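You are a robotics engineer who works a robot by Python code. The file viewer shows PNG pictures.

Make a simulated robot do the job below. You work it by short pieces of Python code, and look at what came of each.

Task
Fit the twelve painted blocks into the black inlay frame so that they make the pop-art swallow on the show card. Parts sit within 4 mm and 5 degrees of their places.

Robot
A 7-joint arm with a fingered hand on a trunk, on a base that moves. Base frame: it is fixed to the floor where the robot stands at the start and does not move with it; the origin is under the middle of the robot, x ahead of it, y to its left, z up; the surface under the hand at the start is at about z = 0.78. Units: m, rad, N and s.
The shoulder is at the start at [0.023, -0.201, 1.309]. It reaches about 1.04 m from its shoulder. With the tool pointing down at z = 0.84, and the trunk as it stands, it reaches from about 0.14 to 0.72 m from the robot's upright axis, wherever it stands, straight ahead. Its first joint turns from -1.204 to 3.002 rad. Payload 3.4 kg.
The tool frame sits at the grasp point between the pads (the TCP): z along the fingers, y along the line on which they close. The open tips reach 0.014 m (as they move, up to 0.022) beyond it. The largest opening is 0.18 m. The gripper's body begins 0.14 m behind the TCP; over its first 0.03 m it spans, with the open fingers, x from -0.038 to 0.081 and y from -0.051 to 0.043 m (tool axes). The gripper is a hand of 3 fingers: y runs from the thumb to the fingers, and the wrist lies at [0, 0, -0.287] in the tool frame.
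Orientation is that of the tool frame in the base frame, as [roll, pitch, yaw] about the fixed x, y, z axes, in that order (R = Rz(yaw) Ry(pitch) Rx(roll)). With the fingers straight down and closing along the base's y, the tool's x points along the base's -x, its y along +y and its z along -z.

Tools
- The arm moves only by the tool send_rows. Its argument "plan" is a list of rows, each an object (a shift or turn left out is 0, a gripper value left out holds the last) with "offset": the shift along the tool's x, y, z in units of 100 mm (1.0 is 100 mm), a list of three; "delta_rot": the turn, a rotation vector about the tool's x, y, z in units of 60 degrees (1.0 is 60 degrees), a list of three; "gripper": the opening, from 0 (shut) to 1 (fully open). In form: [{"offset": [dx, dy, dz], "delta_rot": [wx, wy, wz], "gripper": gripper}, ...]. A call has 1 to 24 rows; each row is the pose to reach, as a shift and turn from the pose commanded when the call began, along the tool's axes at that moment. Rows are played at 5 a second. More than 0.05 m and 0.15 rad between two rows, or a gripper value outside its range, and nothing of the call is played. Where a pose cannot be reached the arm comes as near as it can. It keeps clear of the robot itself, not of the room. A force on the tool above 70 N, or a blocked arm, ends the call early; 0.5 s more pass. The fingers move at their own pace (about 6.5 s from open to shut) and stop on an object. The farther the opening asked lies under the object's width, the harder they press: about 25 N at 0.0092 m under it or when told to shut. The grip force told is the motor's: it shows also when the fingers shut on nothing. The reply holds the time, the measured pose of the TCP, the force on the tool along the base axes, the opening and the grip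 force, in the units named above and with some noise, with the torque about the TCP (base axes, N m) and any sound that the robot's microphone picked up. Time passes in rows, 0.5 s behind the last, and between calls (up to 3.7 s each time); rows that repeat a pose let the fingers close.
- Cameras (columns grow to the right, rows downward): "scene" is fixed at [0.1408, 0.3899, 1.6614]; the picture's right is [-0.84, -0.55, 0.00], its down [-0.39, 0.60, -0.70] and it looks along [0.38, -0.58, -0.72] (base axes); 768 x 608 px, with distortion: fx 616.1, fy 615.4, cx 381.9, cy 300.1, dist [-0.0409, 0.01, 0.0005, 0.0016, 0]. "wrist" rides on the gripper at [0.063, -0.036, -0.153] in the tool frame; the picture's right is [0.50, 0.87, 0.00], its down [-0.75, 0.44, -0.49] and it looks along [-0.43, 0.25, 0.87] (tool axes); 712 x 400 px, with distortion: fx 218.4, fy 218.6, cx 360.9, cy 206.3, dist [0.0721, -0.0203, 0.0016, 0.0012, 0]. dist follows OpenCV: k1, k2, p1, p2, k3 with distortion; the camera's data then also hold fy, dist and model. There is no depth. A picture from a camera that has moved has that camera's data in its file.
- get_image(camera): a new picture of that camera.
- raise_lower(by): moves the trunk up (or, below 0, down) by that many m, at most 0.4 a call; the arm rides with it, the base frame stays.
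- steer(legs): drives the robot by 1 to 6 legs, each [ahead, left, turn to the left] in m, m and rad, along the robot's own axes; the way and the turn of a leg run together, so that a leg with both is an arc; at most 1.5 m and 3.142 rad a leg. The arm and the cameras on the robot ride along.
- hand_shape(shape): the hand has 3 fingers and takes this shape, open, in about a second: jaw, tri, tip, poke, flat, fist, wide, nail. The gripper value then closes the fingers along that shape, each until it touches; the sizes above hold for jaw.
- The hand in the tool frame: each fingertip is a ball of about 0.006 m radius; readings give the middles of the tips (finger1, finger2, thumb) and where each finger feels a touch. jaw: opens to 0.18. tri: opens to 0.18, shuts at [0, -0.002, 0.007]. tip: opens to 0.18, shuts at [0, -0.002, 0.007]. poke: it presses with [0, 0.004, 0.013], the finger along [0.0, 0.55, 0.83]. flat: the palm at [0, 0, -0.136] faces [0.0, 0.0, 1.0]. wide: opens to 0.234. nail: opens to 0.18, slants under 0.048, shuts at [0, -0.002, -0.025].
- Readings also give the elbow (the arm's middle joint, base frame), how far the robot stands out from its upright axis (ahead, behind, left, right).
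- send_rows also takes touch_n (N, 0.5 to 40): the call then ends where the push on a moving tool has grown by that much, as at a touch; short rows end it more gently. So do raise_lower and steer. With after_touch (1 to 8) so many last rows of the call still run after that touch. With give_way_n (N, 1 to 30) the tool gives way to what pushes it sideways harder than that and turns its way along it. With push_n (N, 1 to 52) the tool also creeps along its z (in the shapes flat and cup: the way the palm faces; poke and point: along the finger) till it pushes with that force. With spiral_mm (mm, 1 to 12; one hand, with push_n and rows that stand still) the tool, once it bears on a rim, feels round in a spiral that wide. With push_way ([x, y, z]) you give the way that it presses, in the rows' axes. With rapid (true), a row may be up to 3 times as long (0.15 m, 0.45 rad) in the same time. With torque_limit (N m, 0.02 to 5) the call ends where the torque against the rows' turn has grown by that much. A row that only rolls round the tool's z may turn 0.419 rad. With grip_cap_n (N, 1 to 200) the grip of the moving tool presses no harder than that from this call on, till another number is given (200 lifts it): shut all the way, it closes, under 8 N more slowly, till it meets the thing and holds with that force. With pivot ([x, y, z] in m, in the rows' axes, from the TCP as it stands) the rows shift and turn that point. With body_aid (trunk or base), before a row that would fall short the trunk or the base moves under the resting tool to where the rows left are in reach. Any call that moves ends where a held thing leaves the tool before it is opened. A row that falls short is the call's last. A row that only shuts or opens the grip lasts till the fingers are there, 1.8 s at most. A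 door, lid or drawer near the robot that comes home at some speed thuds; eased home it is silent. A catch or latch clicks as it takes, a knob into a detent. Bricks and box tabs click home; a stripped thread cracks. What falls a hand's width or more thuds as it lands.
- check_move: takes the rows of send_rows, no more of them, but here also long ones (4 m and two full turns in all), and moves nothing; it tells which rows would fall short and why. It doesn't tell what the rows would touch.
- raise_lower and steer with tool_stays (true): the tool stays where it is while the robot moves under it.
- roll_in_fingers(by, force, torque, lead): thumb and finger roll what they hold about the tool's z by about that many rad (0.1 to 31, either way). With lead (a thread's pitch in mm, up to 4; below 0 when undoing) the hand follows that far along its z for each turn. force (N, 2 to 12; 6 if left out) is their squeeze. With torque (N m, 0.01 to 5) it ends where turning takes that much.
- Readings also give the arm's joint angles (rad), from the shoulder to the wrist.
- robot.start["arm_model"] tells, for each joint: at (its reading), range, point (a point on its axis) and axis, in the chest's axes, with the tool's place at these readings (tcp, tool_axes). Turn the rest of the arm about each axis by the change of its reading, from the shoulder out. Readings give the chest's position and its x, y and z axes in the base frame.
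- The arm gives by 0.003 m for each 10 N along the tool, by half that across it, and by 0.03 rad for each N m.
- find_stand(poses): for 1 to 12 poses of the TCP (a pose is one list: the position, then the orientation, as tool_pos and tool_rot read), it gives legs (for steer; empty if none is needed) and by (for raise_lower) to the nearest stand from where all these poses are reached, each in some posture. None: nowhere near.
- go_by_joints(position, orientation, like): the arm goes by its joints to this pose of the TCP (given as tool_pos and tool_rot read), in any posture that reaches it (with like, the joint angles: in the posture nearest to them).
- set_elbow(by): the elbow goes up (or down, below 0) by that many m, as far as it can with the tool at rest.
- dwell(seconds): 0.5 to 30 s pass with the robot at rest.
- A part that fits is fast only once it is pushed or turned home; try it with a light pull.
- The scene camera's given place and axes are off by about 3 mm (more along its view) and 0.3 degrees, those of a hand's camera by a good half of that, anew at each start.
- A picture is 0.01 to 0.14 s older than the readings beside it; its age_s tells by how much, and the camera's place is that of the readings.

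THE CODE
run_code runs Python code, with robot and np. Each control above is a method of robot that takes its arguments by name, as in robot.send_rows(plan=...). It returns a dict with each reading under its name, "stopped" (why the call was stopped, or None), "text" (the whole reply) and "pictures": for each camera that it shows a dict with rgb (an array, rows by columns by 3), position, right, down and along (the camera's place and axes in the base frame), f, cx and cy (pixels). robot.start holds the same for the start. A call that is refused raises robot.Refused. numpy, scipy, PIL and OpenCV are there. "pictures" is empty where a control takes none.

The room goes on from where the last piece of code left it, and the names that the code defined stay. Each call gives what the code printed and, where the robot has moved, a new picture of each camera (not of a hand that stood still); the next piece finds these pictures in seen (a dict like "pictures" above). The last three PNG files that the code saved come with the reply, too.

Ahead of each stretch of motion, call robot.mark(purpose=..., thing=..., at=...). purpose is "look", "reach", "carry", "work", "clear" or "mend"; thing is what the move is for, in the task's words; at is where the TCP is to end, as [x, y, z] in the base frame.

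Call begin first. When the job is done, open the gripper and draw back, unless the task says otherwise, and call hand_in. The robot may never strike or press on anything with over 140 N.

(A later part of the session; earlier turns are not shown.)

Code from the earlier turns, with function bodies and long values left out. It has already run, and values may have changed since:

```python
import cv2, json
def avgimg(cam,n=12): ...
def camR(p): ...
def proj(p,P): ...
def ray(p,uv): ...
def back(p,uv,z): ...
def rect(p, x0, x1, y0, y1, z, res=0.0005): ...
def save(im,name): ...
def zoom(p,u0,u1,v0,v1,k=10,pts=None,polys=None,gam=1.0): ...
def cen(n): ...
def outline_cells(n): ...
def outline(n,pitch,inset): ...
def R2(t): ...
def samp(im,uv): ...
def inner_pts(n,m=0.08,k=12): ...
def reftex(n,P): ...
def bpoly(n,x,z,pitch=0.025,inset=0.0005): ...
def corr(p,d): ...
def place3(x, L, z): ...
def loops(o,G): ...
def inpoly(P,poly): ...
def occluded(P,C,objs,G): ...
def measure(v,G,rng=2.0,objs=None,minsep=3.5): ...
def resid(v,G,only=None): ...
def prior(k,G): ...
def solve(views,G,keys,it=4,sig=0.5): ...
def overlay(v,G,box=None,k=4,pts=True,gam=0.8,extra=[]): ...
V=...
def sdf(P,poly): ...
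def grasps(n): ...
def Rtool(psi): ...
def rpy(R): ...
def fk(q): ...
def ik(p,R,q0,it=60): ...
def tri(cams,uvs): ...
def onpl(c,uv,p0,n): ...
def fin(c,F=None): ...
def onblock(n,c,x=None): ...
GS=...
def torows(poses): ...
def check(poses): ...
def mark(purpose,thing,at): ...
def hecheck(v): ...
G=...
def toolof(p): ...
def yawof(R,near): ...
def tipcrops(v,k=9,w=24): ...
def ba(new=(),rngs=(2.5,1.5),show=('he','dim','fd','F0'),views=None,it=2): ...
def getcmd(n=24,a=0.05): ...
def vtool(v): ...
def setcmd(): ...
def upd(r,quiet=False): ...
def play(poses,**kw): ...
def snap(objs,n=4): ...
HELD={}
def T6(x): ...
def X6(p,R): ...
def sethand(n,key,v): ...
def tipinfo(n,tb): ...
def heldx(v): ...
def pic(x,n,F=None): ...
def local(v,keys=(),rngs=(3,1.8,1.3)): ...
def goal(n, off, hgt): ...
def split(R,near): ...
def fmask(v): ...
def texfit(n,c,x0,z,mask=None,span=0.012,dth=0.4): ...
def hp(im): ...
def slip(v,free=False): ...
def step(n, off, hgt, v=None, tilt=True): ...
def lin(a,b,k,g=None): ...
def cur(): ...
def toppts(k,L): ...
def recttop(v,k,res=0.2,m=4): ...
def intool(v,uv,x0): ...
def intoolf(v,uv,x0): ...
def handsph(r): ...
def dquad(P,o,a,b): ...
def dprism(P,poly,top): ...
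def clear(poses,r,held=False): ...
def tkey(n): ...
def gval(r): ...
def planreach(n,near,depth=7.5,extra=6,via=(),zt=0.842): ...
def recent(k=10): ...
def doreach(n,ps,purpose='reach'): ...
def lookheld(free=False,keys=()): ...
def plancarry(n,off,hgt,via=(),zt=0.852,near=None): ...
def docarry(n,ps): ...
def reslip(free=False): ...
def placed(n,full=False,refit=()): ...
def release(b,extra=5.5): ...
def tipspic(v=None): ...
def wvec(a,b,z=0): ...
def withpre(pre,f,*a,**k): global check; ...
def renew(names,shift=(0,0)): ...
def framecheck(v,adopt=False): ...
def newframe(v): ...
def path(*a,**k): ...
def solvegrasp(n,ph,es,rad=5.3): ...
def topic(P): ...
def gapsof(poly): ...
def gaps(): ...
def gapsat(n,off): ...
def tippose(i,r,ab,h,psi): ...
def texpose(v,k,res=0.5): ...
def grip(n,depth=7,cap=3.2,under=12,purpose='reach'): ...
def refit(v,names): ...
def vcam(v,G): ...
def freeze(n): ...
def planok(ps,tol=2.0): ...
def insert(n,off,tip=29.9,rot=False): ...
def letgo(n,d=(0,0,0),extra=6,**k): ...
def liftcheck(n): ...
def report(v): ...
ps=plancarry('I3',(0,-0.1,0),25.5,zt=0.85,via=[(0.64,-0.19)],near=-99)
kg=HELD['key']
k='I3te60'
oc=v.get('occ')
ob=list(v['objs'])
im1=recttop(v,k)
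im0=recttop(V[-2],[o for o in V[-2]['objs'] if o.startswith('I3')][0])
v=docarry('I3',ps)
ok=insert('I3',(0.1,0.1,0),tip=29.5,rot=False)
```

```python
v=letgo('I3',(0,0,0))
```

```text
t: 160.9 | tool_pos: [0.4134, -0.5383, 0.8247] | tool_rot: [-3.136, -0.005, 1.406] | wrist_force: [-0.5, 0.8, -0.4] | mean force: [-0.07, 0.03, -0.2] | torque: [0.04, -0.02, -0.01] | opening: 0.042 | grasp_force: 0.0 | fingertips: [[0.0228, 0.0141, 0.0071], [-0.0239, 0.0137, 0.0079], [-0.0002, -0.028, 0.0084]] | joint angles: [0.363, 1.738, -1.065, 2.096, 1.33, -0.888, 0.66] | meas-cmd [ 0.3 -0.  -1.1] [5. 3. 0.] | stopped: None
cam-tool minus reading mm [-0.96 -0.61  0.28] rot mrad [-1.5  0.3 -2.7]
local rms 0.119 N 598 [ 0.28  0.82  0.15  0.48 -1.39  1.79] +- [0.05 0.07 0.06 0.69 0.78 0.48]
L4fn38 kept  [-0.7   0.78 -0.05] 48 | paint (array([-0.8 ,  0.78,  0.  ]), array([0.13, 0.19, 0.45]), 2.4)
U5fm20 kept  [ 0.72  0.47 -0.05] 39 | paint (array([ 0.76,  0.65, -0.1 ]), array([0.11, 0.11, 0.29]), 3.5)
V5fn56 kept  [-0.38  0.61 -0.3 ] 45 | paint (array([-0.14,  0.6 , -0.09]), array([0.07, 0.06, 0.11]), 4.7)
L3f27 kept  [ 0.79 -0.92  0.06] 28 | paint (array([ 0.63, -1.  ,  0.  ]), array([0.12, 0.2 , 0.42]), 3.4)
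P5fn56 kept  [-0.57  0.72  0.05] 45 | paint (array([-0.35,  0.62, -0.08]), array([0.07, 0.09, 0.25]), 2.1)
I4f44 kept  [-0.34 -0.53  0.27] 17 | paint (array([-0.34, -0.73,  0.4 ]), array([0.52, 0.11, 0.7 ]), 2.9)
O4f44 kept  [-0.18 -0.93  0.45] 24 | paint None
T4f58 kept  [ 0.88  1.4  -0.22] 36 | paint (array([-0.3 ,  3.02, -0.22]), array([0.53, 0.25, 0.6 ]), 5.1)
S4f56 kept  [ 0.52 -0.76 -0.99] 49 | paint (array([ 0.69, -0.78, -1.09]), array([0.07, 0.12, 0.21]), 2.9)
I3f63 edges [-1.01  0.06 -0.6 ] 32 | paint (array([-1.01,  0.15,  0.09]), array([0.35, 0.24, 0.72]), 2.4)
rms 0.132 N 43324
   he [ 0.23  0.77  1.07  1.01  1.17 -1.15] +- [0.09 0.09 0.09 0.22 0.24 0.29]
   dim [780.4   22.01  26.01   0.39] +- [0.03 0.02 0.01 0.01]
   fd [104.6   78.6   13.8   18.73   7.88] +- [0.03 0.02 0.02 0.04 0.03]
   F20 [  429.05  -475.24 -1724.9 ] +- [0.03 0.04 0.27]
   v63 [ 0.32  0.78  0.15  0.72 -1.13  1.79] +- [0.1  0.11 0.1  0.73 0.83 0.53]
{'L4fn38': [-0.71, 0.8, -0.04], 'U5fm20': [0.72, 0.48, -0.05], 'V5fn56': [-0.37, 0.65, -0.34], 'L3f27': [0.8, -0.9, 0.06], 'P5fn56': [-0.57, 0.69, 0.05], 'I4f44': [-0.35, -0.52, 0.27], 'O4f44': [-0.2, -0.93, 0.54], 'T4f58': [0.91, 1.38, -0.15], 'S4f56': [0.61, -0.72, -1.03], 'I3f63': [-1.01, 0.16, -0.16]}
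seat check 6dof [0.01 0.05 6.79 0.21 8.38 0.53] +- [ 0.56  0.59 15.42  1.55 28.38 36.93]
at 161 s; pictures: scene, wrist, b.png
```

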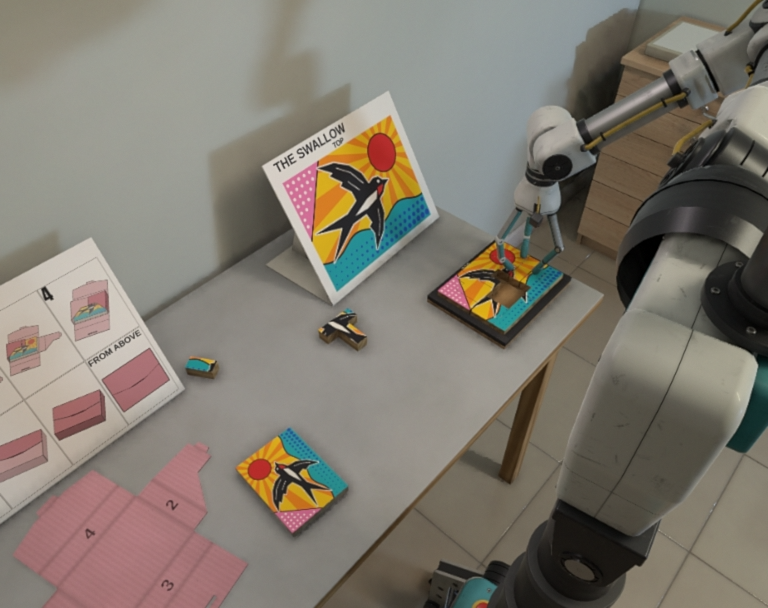

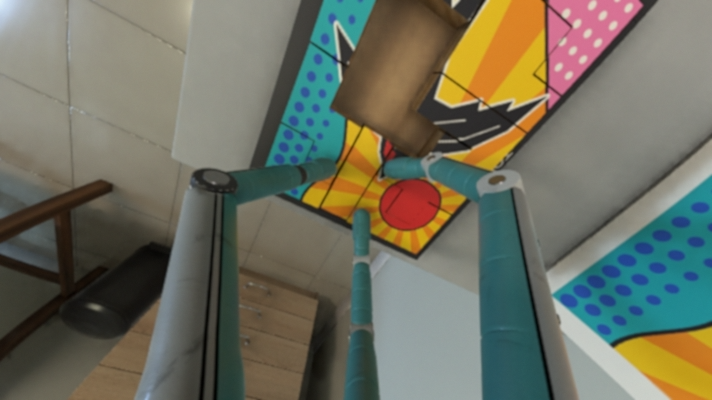

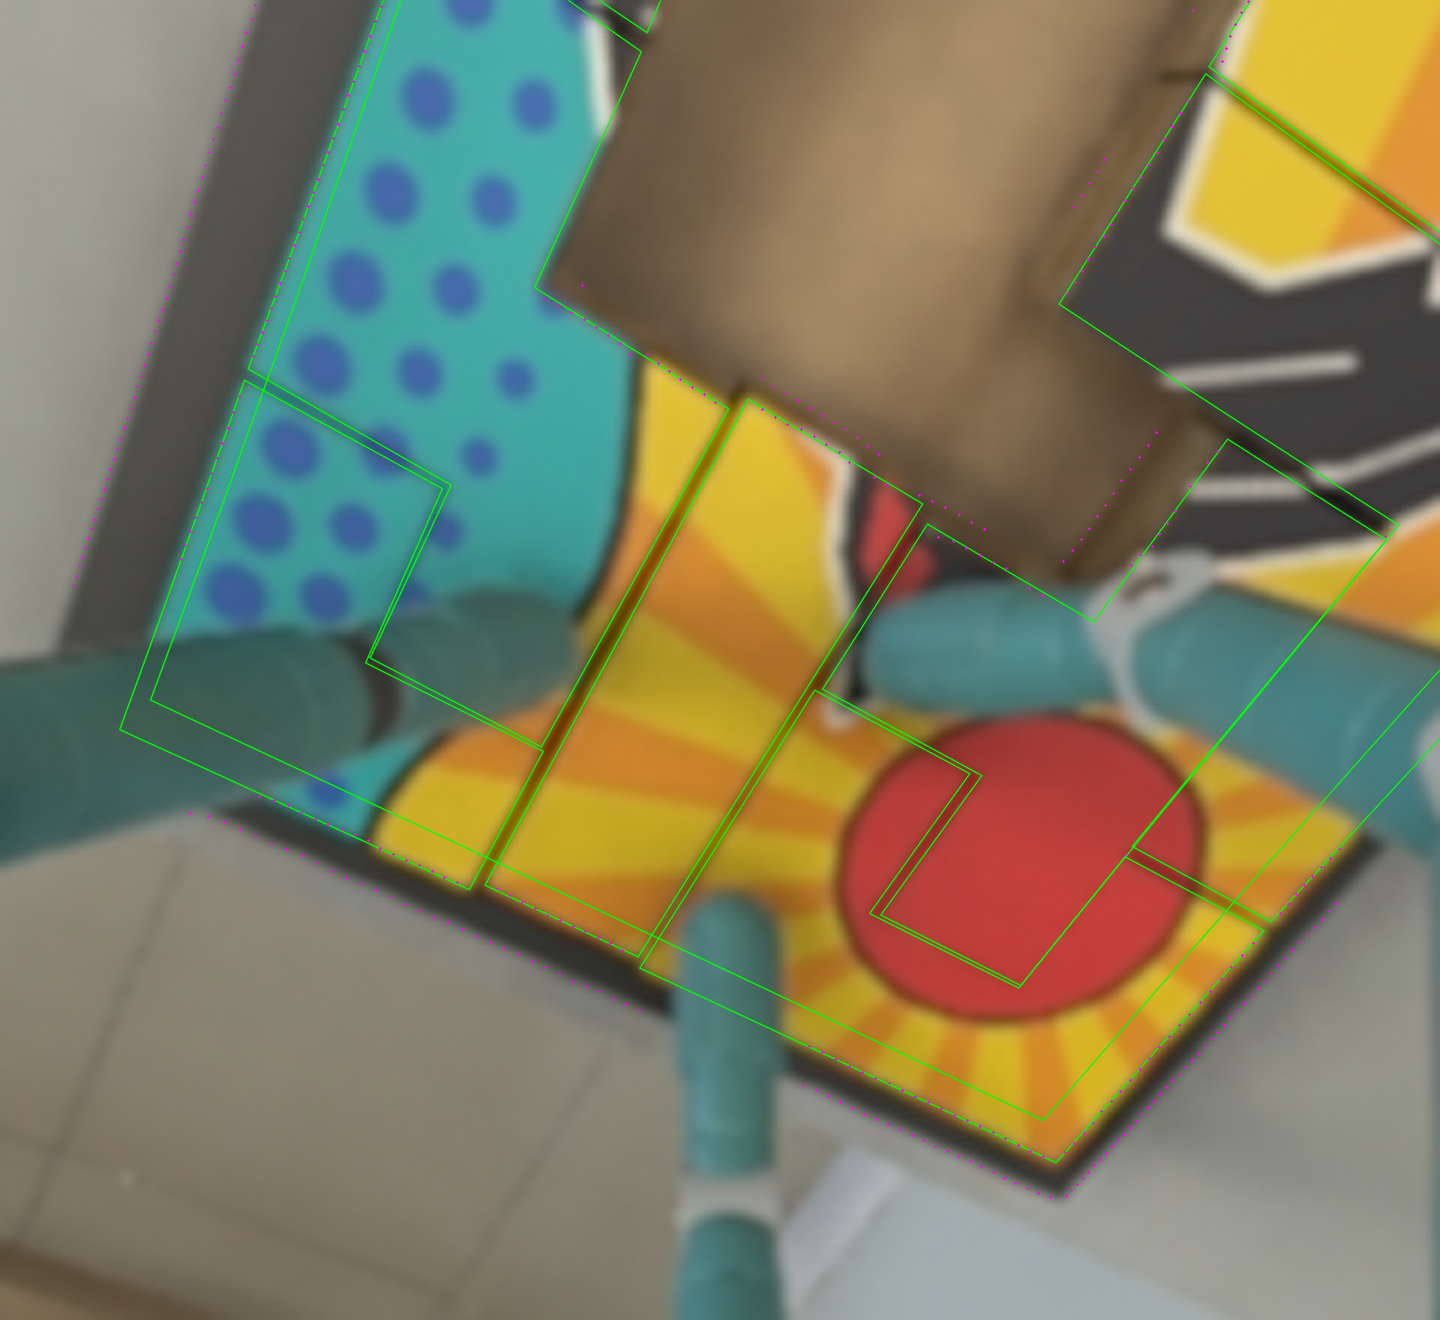

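```python
for gs,near in [((0,(-15.9,-39),21.5),-68),((60,(-36.1,-39),21.5),-8)]:
    GS['D2']=gs
    print('----',gs,near)
    ps=planreach('D2',near,depth=6.3,extra=7,via=[(0.62,-0.2)],zt=0.85)
    print(len(ps), clear(ps[3:],0.0285))
```

```text
---- (0, (-15.9, -39), 21.5) -68
target [ 0.7747 -0.0049  0.8041] psi -67.9
clearance mm {'board': 10.2, 'D2t': 6.1, 'U5fm20': 4.0, 'L3f27': 11.9, 'T4f58': 4.0, 'S4f56': 4.1, 'I3f63': 6.9}
24 rows; every row is in reach
fingertips at the last pose, as now bent (base frame): [[0.779, 0.022, 0.796], [0.797, -0.021, 0.795], [0.749, -0.015, 0.795]]
clearance mm {'board': 10.2, 'D2t': 6.1, 'U5fm20': 10.6, 'T4f58': 10.6, 'S4f56': 10.6, 'I3f63': 11.3}
24 0.006065988351360791
---- (60, (-36.1, -39), 21.5) -8
target [0.7934 0.0027 0.8041] psi -7.9
clearance mm {'board': -3.1, 'D2t': 6.1, 'U5fm20': 4.0, 'L3f27': 11.9, 'T4f58': 4.0, 'S4f56': 4.1, 'I3f63': 7.0}
23 rows; every row is in reach
fingertips at the last pose, as now bent (base frame): [[0.772, 0.02, 0.796], [0.819, 0.014, 0.795], [0.789, -0.024, 0.795]]
clearance mm {'board': -3.1, 'D2t': 6.1, 'U5fm20': 10.6, 'T4f58': 10.6, 'S4f56': 10.6, 'I3f63': 11.3}
23 -0.0031033099770605733
at 161 s; pictures: scene, wrist
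```

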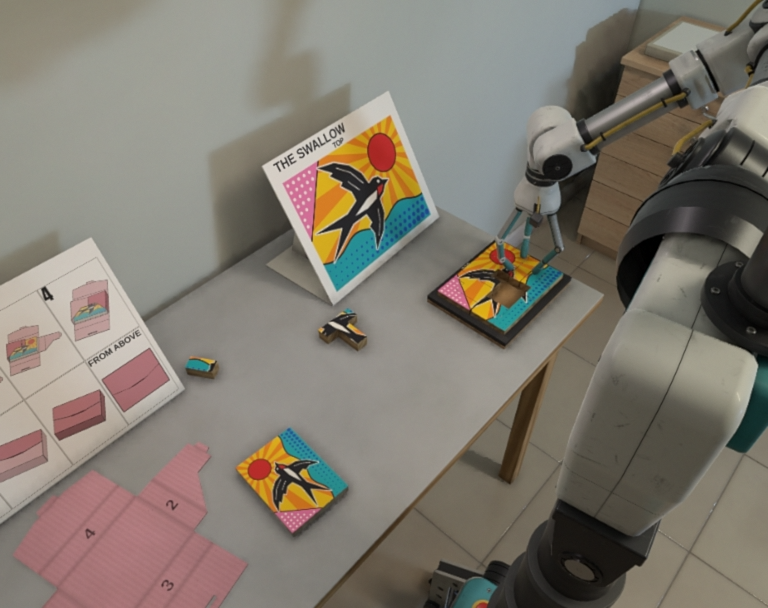

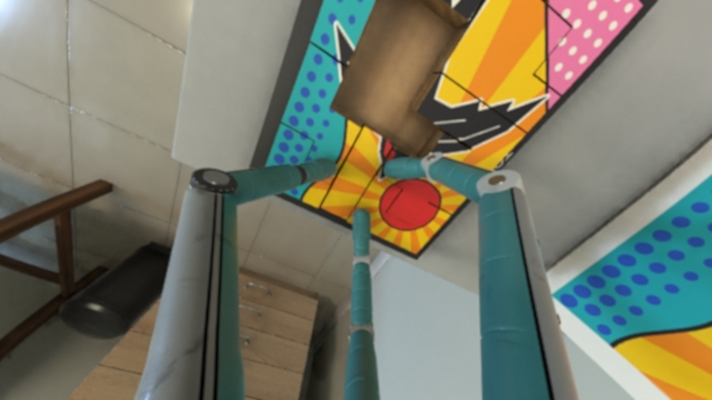

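```python
o=np.array((0.783,0.045,0.78)); a_=np.array((0.08,0.5,0)); b_=np.array((0.136,-0.02,0.27))
sc=avgimg('scene',8)
def draw(cam,lines,box,k):
    u0,u1,v0,v1=box
    im=cv2.resize(np.clip(cam['rgb'][v0:v1,u0:u1],0,255).astype(np.uint8),None,fx=k,fy=k,interpolation=cv2.INTER_CUBIC)
    for (A,B) in lines:
        P=np.linspace(A,B,30); uv=proj(cam,P)
        q=((uv-[u0,v0]+0.5)*k-0.5)
        cv2.polylines(im,[np.round(q).astype(np.int32)],False,(0,255,0),1)
    return im
L=[(o,o+a_*0.4),(o,o+b_*0.45)]
c59=vcam(V[59],G); 
if 'rgb' not in c59: c59['rgb']=V[59]['p']['rgb']
c35=vcam(V[35],G)
if 'rgb' not in c35: c35['rgb']=V[35]['p']['rgb']
print(V[0]['cam'],V[1]['cam'],V[2]['cam'])
c0=vcam(V[0],G); c0=dict(c0); c0['rgb']=sc['rgb']
save(draw(c0,[(o,o+a_*0.4),(o,o+b_)],(0,260,220,460),4),'a.png')
save(draw(c59,L,(330,560,190,400),5),'b.png')
save(draw(c35,L,(0,712,0,400),2),'c.png')
```

```text
scene wrist wrist
at 161 s; pictures: a.png, b.png, c.png
```

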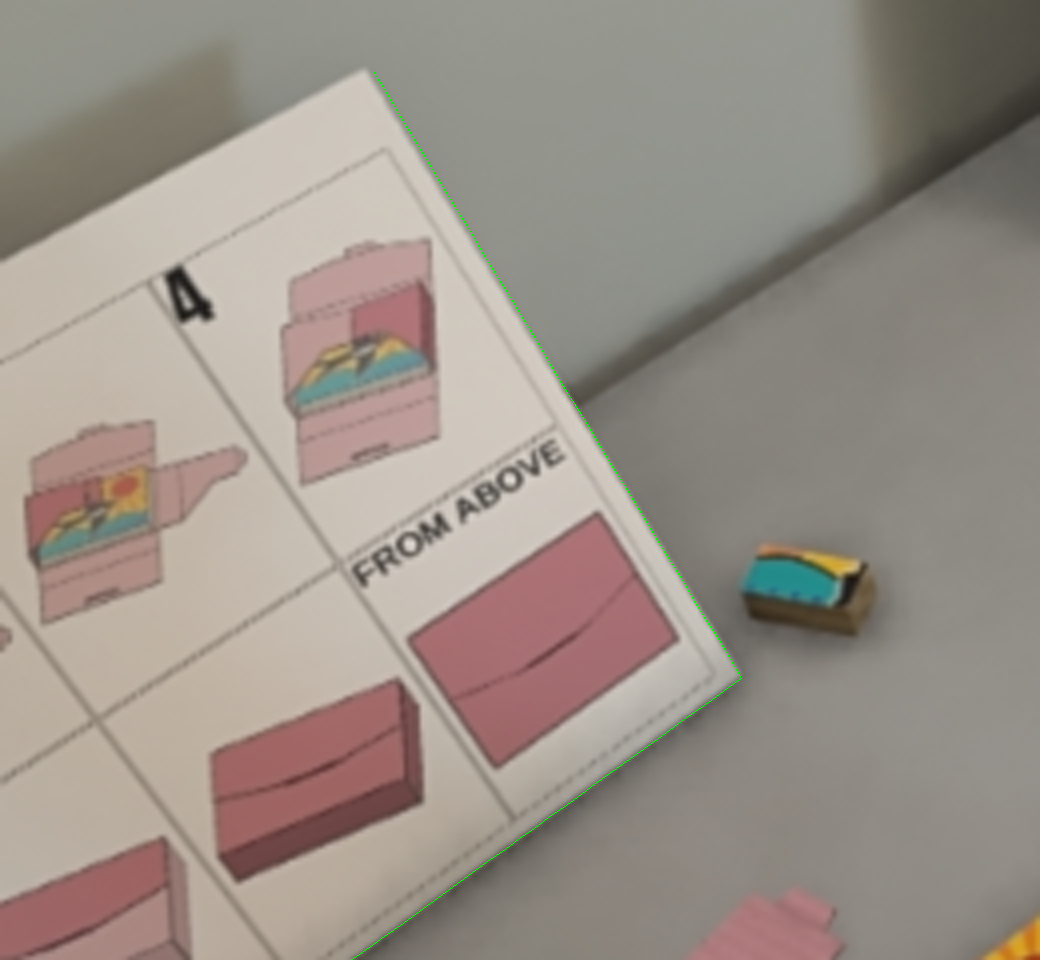

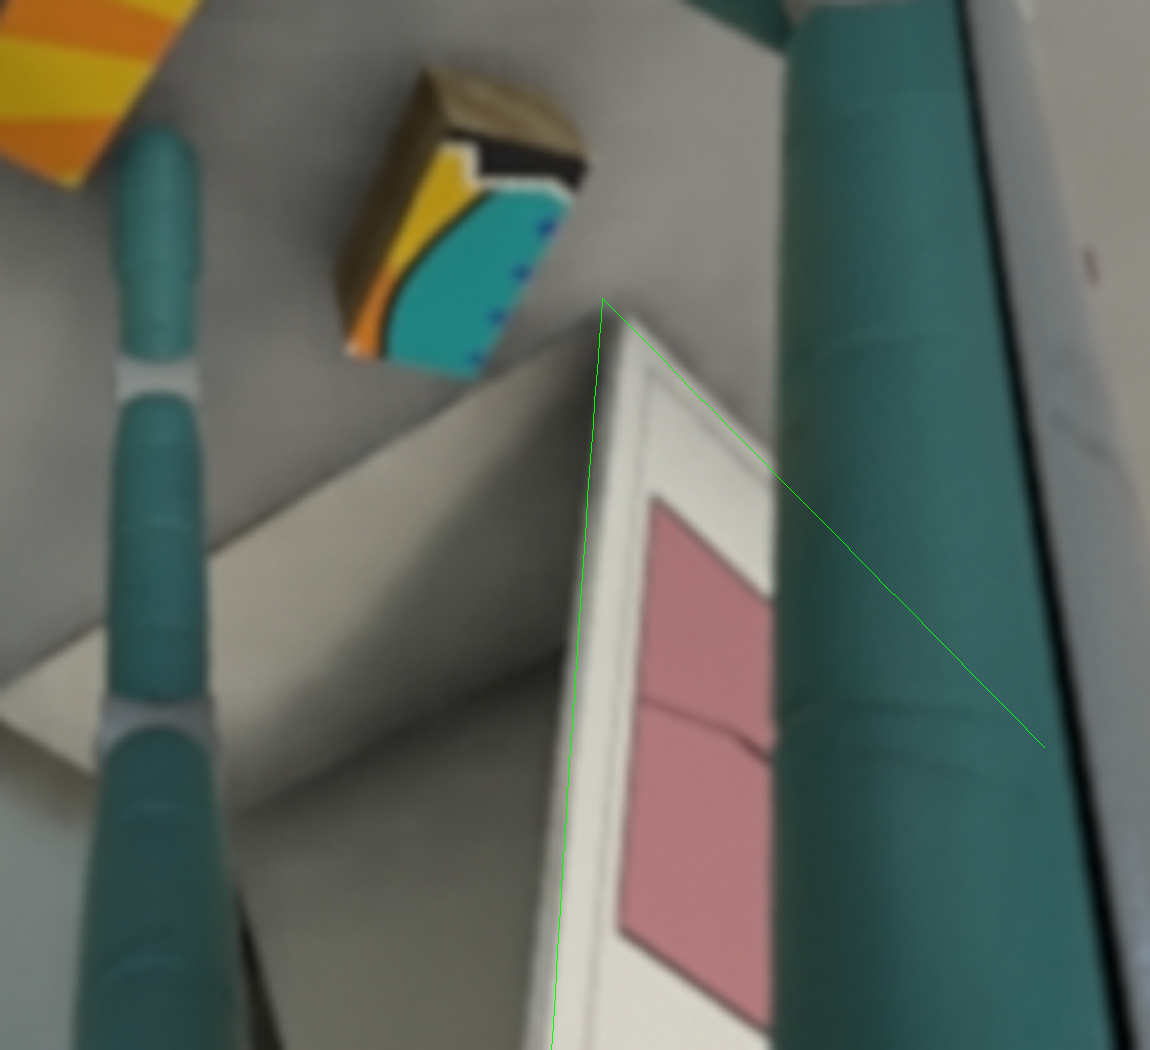

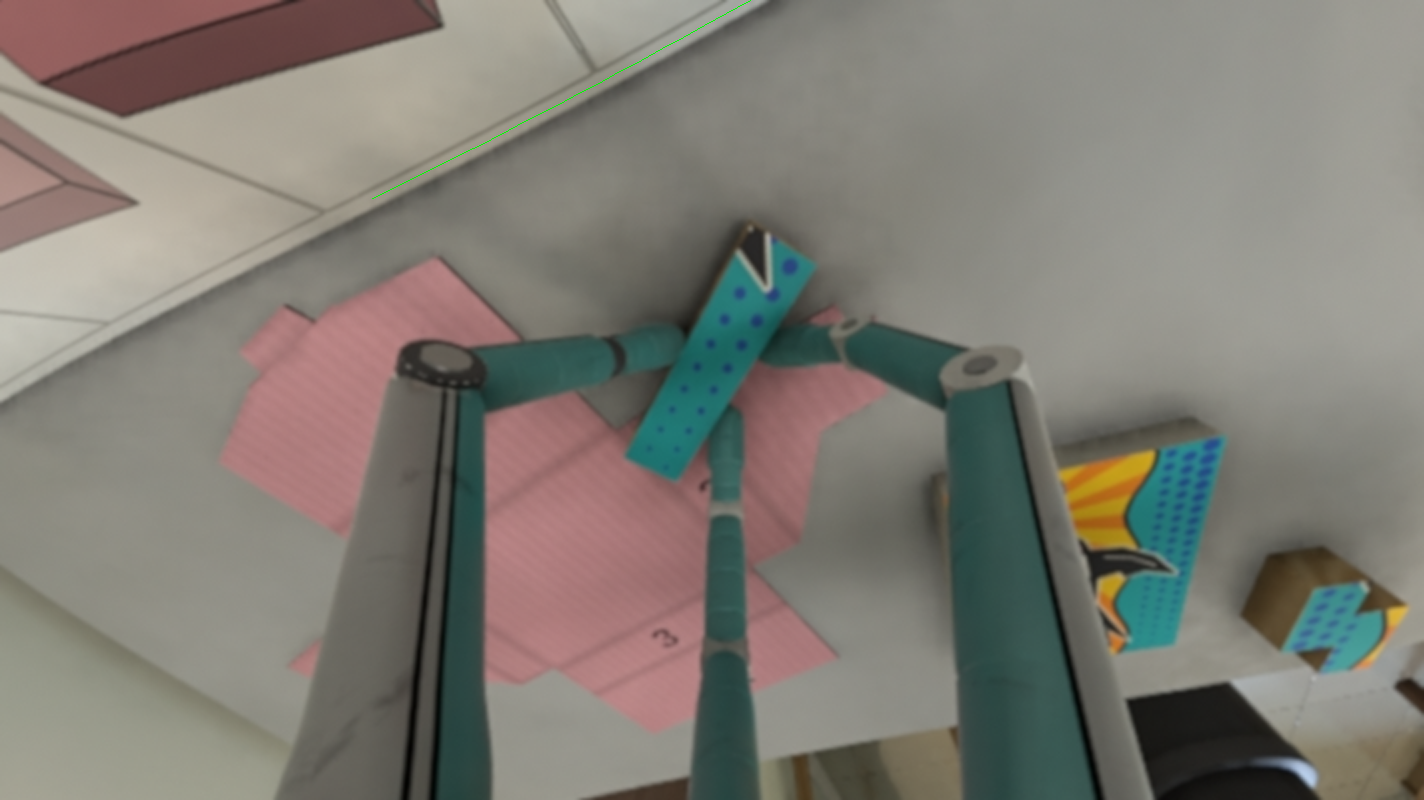

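```python
def plane(c,uvs):
    d=[np.ravel(ray(c,np.array([u],float))) for u in uvs]
    n=np.cross(d[0],d[1]); n/=np.linalg.norm(n); return n,n@np.array(c['position'])
n1,d1=plane(c0,[(741/4-.4,220+678/4-.4),(368/4-.4,220+70/4-.4)])
n2,d2=plane(c59,[(330+626/5-.4,190+318/5-.4),(330+545/5-.4,190+1049/5-.4)])
E=[np.linalg.solve(np.array([n1,n2,[0,0,1]]),[d1,d2,z]) for z in (0.782,0.83,0.88,0.95)]
print(np.round(E,4)); print(np.round([o+b_*(z-0.78)/0.27 for z in (0.782,0.83,0.88,0.95)],4))
o2=E[0]; b2=(E[3]-E[0])/0.168*0.28
for gs,near in [((0,(-15.9,-39),21.5),-68),((6,(-15.9,-37.9),21.6),-62),((9,(-15.9,-37.3),21.7),-59),((12,(-15.9,-36.7),22.0),-56)]:
    GS['D2']=gs
    import io,contextlib
    with contextlib.redirect_stdout(io.StringIO()):
        ps=planreach('D2',near,depth=6.3,extra=6,via=[(0.62,-0.2)],zt=0.85)
    S=handsph((gs[2]+6)/1000)
    best=(9,)
    for i,(p,R,g) in enumerate(ps):
        P=p+S[:,:3]@R.T
        d=dquad(P,o2,a_,b2)-S[:,3]
        j=d.argmin()
        if d[j]<best[0]: best=(d[j],i,np.round(S[j],3))
    print(gs,len(ps),best)
```

```text
[[0.7789 0.047  0.782 ]
 [0.8061 0.0426 0.83  ]
 [0.8344 0.0379 0.88  ]
 [0.874  0.0314 0.95  ]]
[[0.784  0.0449 0.782 ]
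 [0.8082 0.0413 0.83  ]
 [0.8334 0.0376 0.88  ]
 [0.8686 0.0324 0.95  ]]
(0, (-15.9, -39), 21.5) 24 (np.float64(0.008427977505919535), 23, array([ 0.036,  0.021, -0.01 ,  0.009]))
(6, (-15.9, -37.9), 21.6) 24 (np.float64(0.011748416442964565), 23, array([ 0.036,  0.021, -0.01 ,  0.009]))
(9, (-15.9, -37.3), 21.7) 24 (np.float64(0.013500812760125422), 23, array([ 0.036,  0.021, -0.01 ,  0.009]))
(12, (-15.9, -36.7), 22.0) 24 (np.float64(0.015250145507125976), 23, array([ 0.036,  0.021, -0.01 ,  0.009]))
at 161 s; pictures: scene, wrist
```

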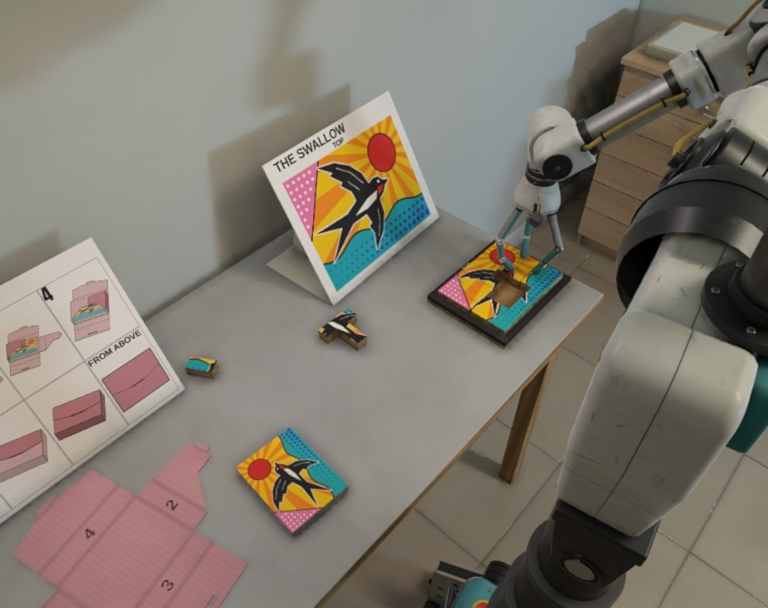

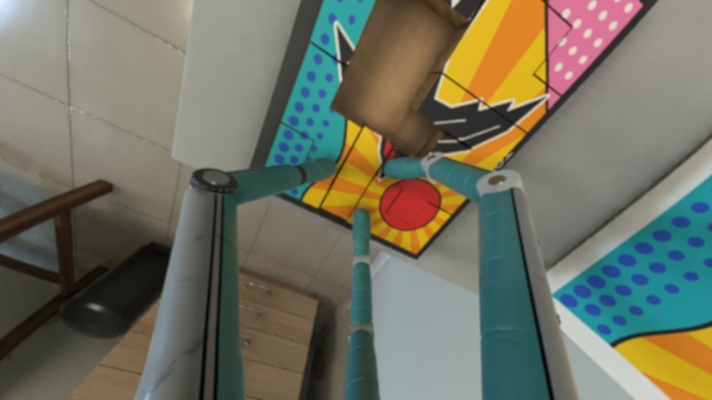

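```python
GS['D2']=(6,(-15.9,-37.9),21.6)
ps=planreach('D2',-62,depth=6.3,extra=6,via=[(0.62,-0.19)],zt=0.85)
c=clear(ps[3:],0.0276)
if c>0.003:
    v=doreach('D2',ps); freeze('D2')
```

```text
target [ 0.7751 -0.0059  0.8041] psi -61.9
clearance mm {'board': 14.0, 'D2t': 4.8, 'U5fm20': 4.0, 'L3f27': 11.9, 'T4f58': 4.0, 'S4f56': 4.1, 'I3f63': 6.7}
24 rows; every row is in reach
fingertips at the last pose, as now bent (base frame): [[0.776, 0.022, 0.796], [0.799, -0.02, 0.795], [0.75, -0.018, 0.795]]
clearance mm {'board': 14.0, 'D2t': 4.8, 'U5fm20': 10.6, 'T4f58': 10.6, 'S4f56': 10.6, 'I3f63': 11.1}
t: 166.6 | tool_pos: [0.7762, -0.0048, 0.8032] | tool_rot: [-3.141, -0.006, 2.061] | wrist_force: [0.0, 0.1, 0.6] | torque: [0.02, 0.02, 0.0] | opening: 0.0426 | grasp_force: 0.1 | fingertips: [[0.0235, 0.0139, 0.0067], [-0.0237, 0.0135, 0.0076], [-0.0002, -0.028, 0.0084]] | joint angles: [1.065, 0.119, -1.23, 1.04, 0.997, -1.524, 0.354] | meas-cmd [ 1.1  1.1 -0.9] [ 5.  3. -1.] | stopped: None
cam-tool minus reading mm [-0.13  0.69  0.29] rot mrad [-3.8  1.  -0. ]
rms 0.132 N 43497
   he [ 0.21  0.78  1.06  1.03  1.15 -1.13] +- [0.09 0.09 0.09 0.22 0.24 0.28]
   dim [780.4   22.01  26.01   0.39] +- [0.03 0.02 0.01 0.01]
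   D2t [  784.09    -0.96 -2754.29] +- [0.17 0.16 2.72]
   v64 [-0.3  -1.62 -0.58  1.46 -0.46 -0.45] +- [0.21 0.2  0.27 1.28 1.33 0.72]
tips in block (picture mm) [[-27.9, -62.5, -6.1], [-32.3, -15.6, -7.2], [11.4, -34.7, -7.8]] dist [10.9 10.8 11.8]
centre err mm [0.62 0.06] tilt [ 2.7  3.9 -0. ]
at 167 s; pictures: scene, wrist, a.png
```

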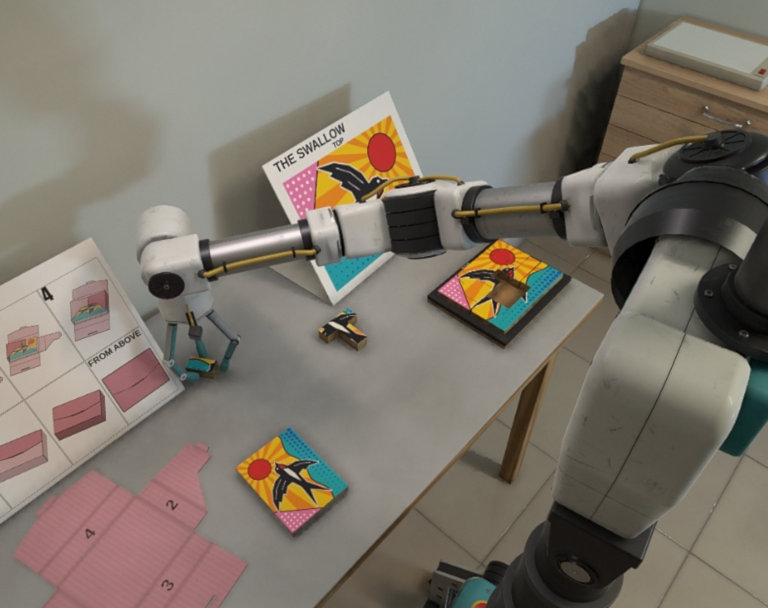

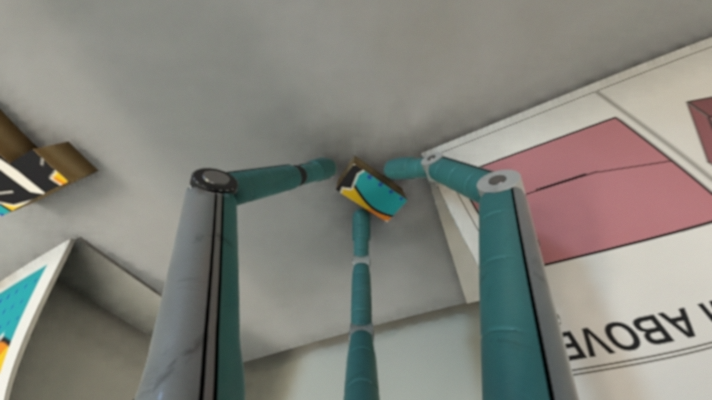

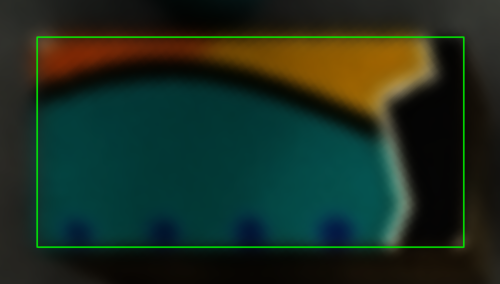

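```python
grip('D2',depth=6.8)
print(gapsat('D2',(0.3,0.2,0.3)))
ps=plancarry('D2',(0.5,0.4,0.3),25.5,zt=0.85,via=[(0.62,-0.19)],near=-3)
print(len(ps))
```

```text
t: 168.3 | tool_pos: [0.7749, -0.0057, 0.8027] | tool_rot: [-3.141, -0.006, 2.061] | wrist_force: [-0.8, 0.7, 0.2] | torque: [0.02, 0.01, 0.0] | opening: 0.0252 | grasp_force: 3.0 | fingertips: [[0.0169, 0.0102, 0.0084], [-0.0171, 0.0088, 0.0074], [-0.0004, -0.0178, 0.0071]] | touch: [[0.0137, 0.0104, 0.0074], [-0.0129, 0.0089, 0.0066], [-0.0003, -0.0142, 0.007]] | joint angles: [1.061, 0.122, -1.23, 1.051, 0.995, -1.525, 0.36] | meas-cmd [ 0.4  0.3 -1.1] [ 5.  3. -1.] | stopped: None
cam-tool minus reading mm [-1.82  0.12  0.99] rot mrad [-4.2  1.2 -1.8]
local rms 0.149 N 87 [ 1.31  0.1  -0.76  1.43 -0.43  0.87] +- [0.3  0.48 0.4  1.39 1.4  1.23]
moved by grip mm/mrad [ 0.87  1.15 31.64] +- [0.07 0.09 4.89] res 2.7
  6dof [  0.06   0.03   4.75  -0.05  -3.68 -15.4 ] +- [ 0.53  0.4  10.17  1.37 30.32 19.95] res 2.6
tips in block (picture mm) [[-23.0, -55.7, -7.8], [-24.0, -21.7, -7.0], [3.7, -36.5, -6.5]] dist [4.1 4.7 4.1]
{'-aO4': 1.1, '-bI4': 1.35}
to [ 0.3939 -0.4561  0.8375] -4.5
clearance mm {'board': 17.4, 'held-board': 21.4, 'held-I4f44': 5.0, 'held-O4f44': 4.9, 'held-S4f56': 5.0}
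23 rows; every row is in reach
fingertips at the last pose, as now bent (base frame): [[0.378, -0.445, 0.829], [0.412, -0.448, 0.83], [0.393, -0.474, 0.83]]
23
at 168 s; pictures: scene, wrist, b.png
```

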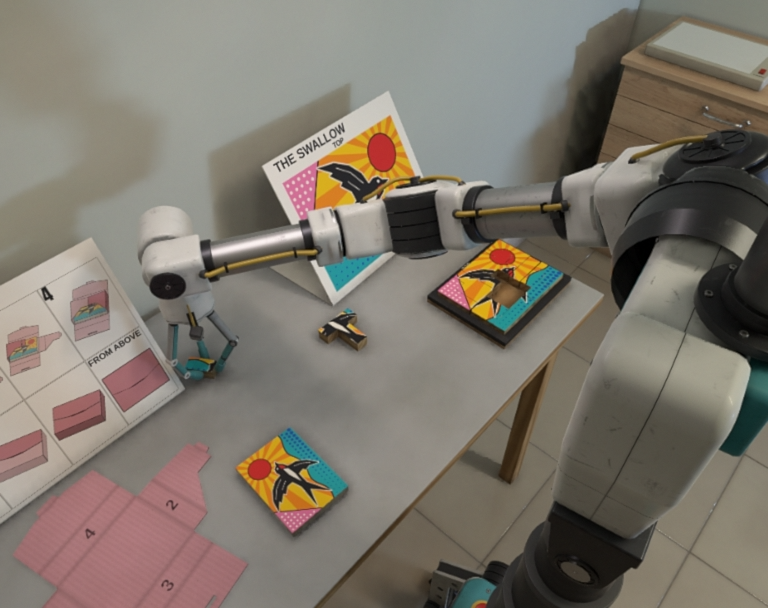

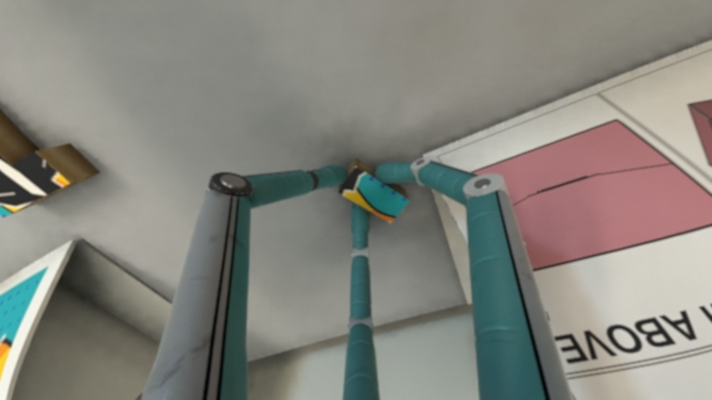

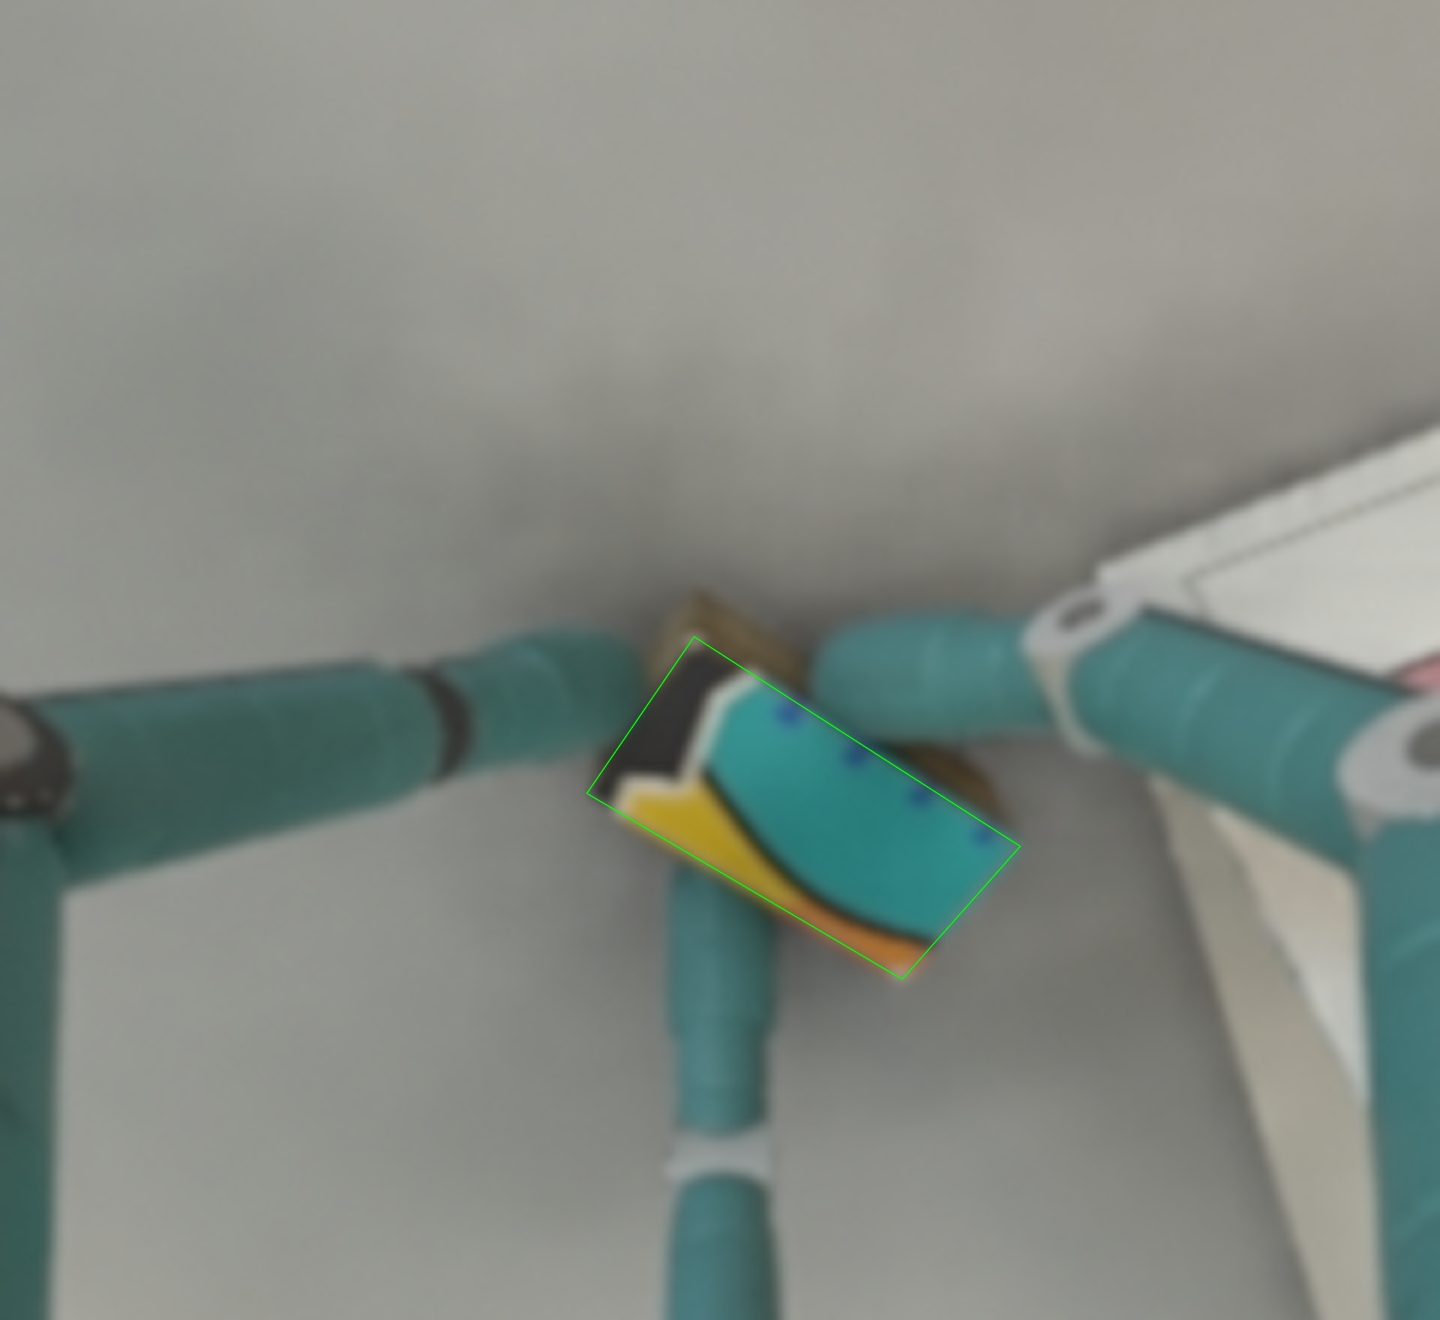

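```python
v=docarry('D2',ps)
gaps(); report(v)
```

```text
t: 173.5 | tool_pos: [0.3942, -0.4558, 0.8373] | tool_rot: [-3.138, -0.008, 3.064] | wrist_force: [-0.9, 0.3, -0.3] | torque: [0.03, -0.03, -0.01] | opening: 0.0253 | grasp_force: 2.9 | fingertips: [[0.0168, 0.0102, 0.0071], [-0.0175, 0.0098, 0.0076], [-0.0004, -0.0178, 0.0071]] | touch: [[0.0127, 0.0094, 0.0069], [-0.0119, 0.01, 0.0068], [0.0002, -0.0134, 0.0068]] | joint angles: [0.527, 1.724, -1.237, 2.323, 1.133, -0.979, -0.728] | meas-cmd [ 0.3  0.3 -0.2] [-1.  4.  1.] | stopped: None
cam-tool minus reading mm [ 0.89 -0.11 -0.88] rot mrad [-1.6 -3.  -2. ]
local rms 0.124 N 452 [-1.55 -0.05  0.28  0.83  1.59  0.65] +- [0.09 0.07 0.07 0.62 0.73 0.48]
slip mm/mrad [-0.34 -0.11  0.02 -2.3  -2.72  9.29] res 2.4 free [-0.23 -0.28  0.45 -6.43 -6.44  8.22]
held off place (a,b mm, deg) [ 0.12 -0.11  0.81] bottom over floor 25.9 tilt [-3.9  5.3] vis-cmd [-0.39  0.1  -0.81]
gaps now {'-aO4': 1.01, '-bI4': 0.71}
  L4fn38 [-0.72  0.8  -0.04] 27 (array([-0.79,  0.82,  0.04]), 5.7)
  U5fm20 [ 0.73  0.48 -0.05] 27 (array([0.74, 0.74, 0.02]), 1.3)
  V5fn56 [-0.37  0.66 -0.34] 31 (array([ 0.01,  0.58, -0.23]), 4.1)
  L3f27 [ 0.8  -0.91  0.06] 32 (array([ 0.73, -0.81,  0.05]), 2.3)
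  P5fn56 [-0.57  0.7   0.04] 8 (array([-0.54,  0.74, -0.71]), 4.7)
  I4f44 [-0.35 -0.52  0.27] 7 (array([-0.34, -0.86,  0.43]), 3.4)
  O4f44 [-0.21 -0.93  0.55] 21 (array([-0.27, -1.2 ,  0.76]), 3.9)
  T4f58 [ 0.91  1.38 -0.15] 23 (array([ 1.11,  1.49, -0.43]), 9.4)
  S4f56 [ 0.63 -0.72 -1.02] 23 (array([ 0.76, -0.69, -0.79]), 2.4)
  I3f63 [-1.    0.15 -0.14] 12 (array([-0.88,  0.3 , -0.07]), 1.0)
at 174 s; pictures: scene, wrist, b.png
```

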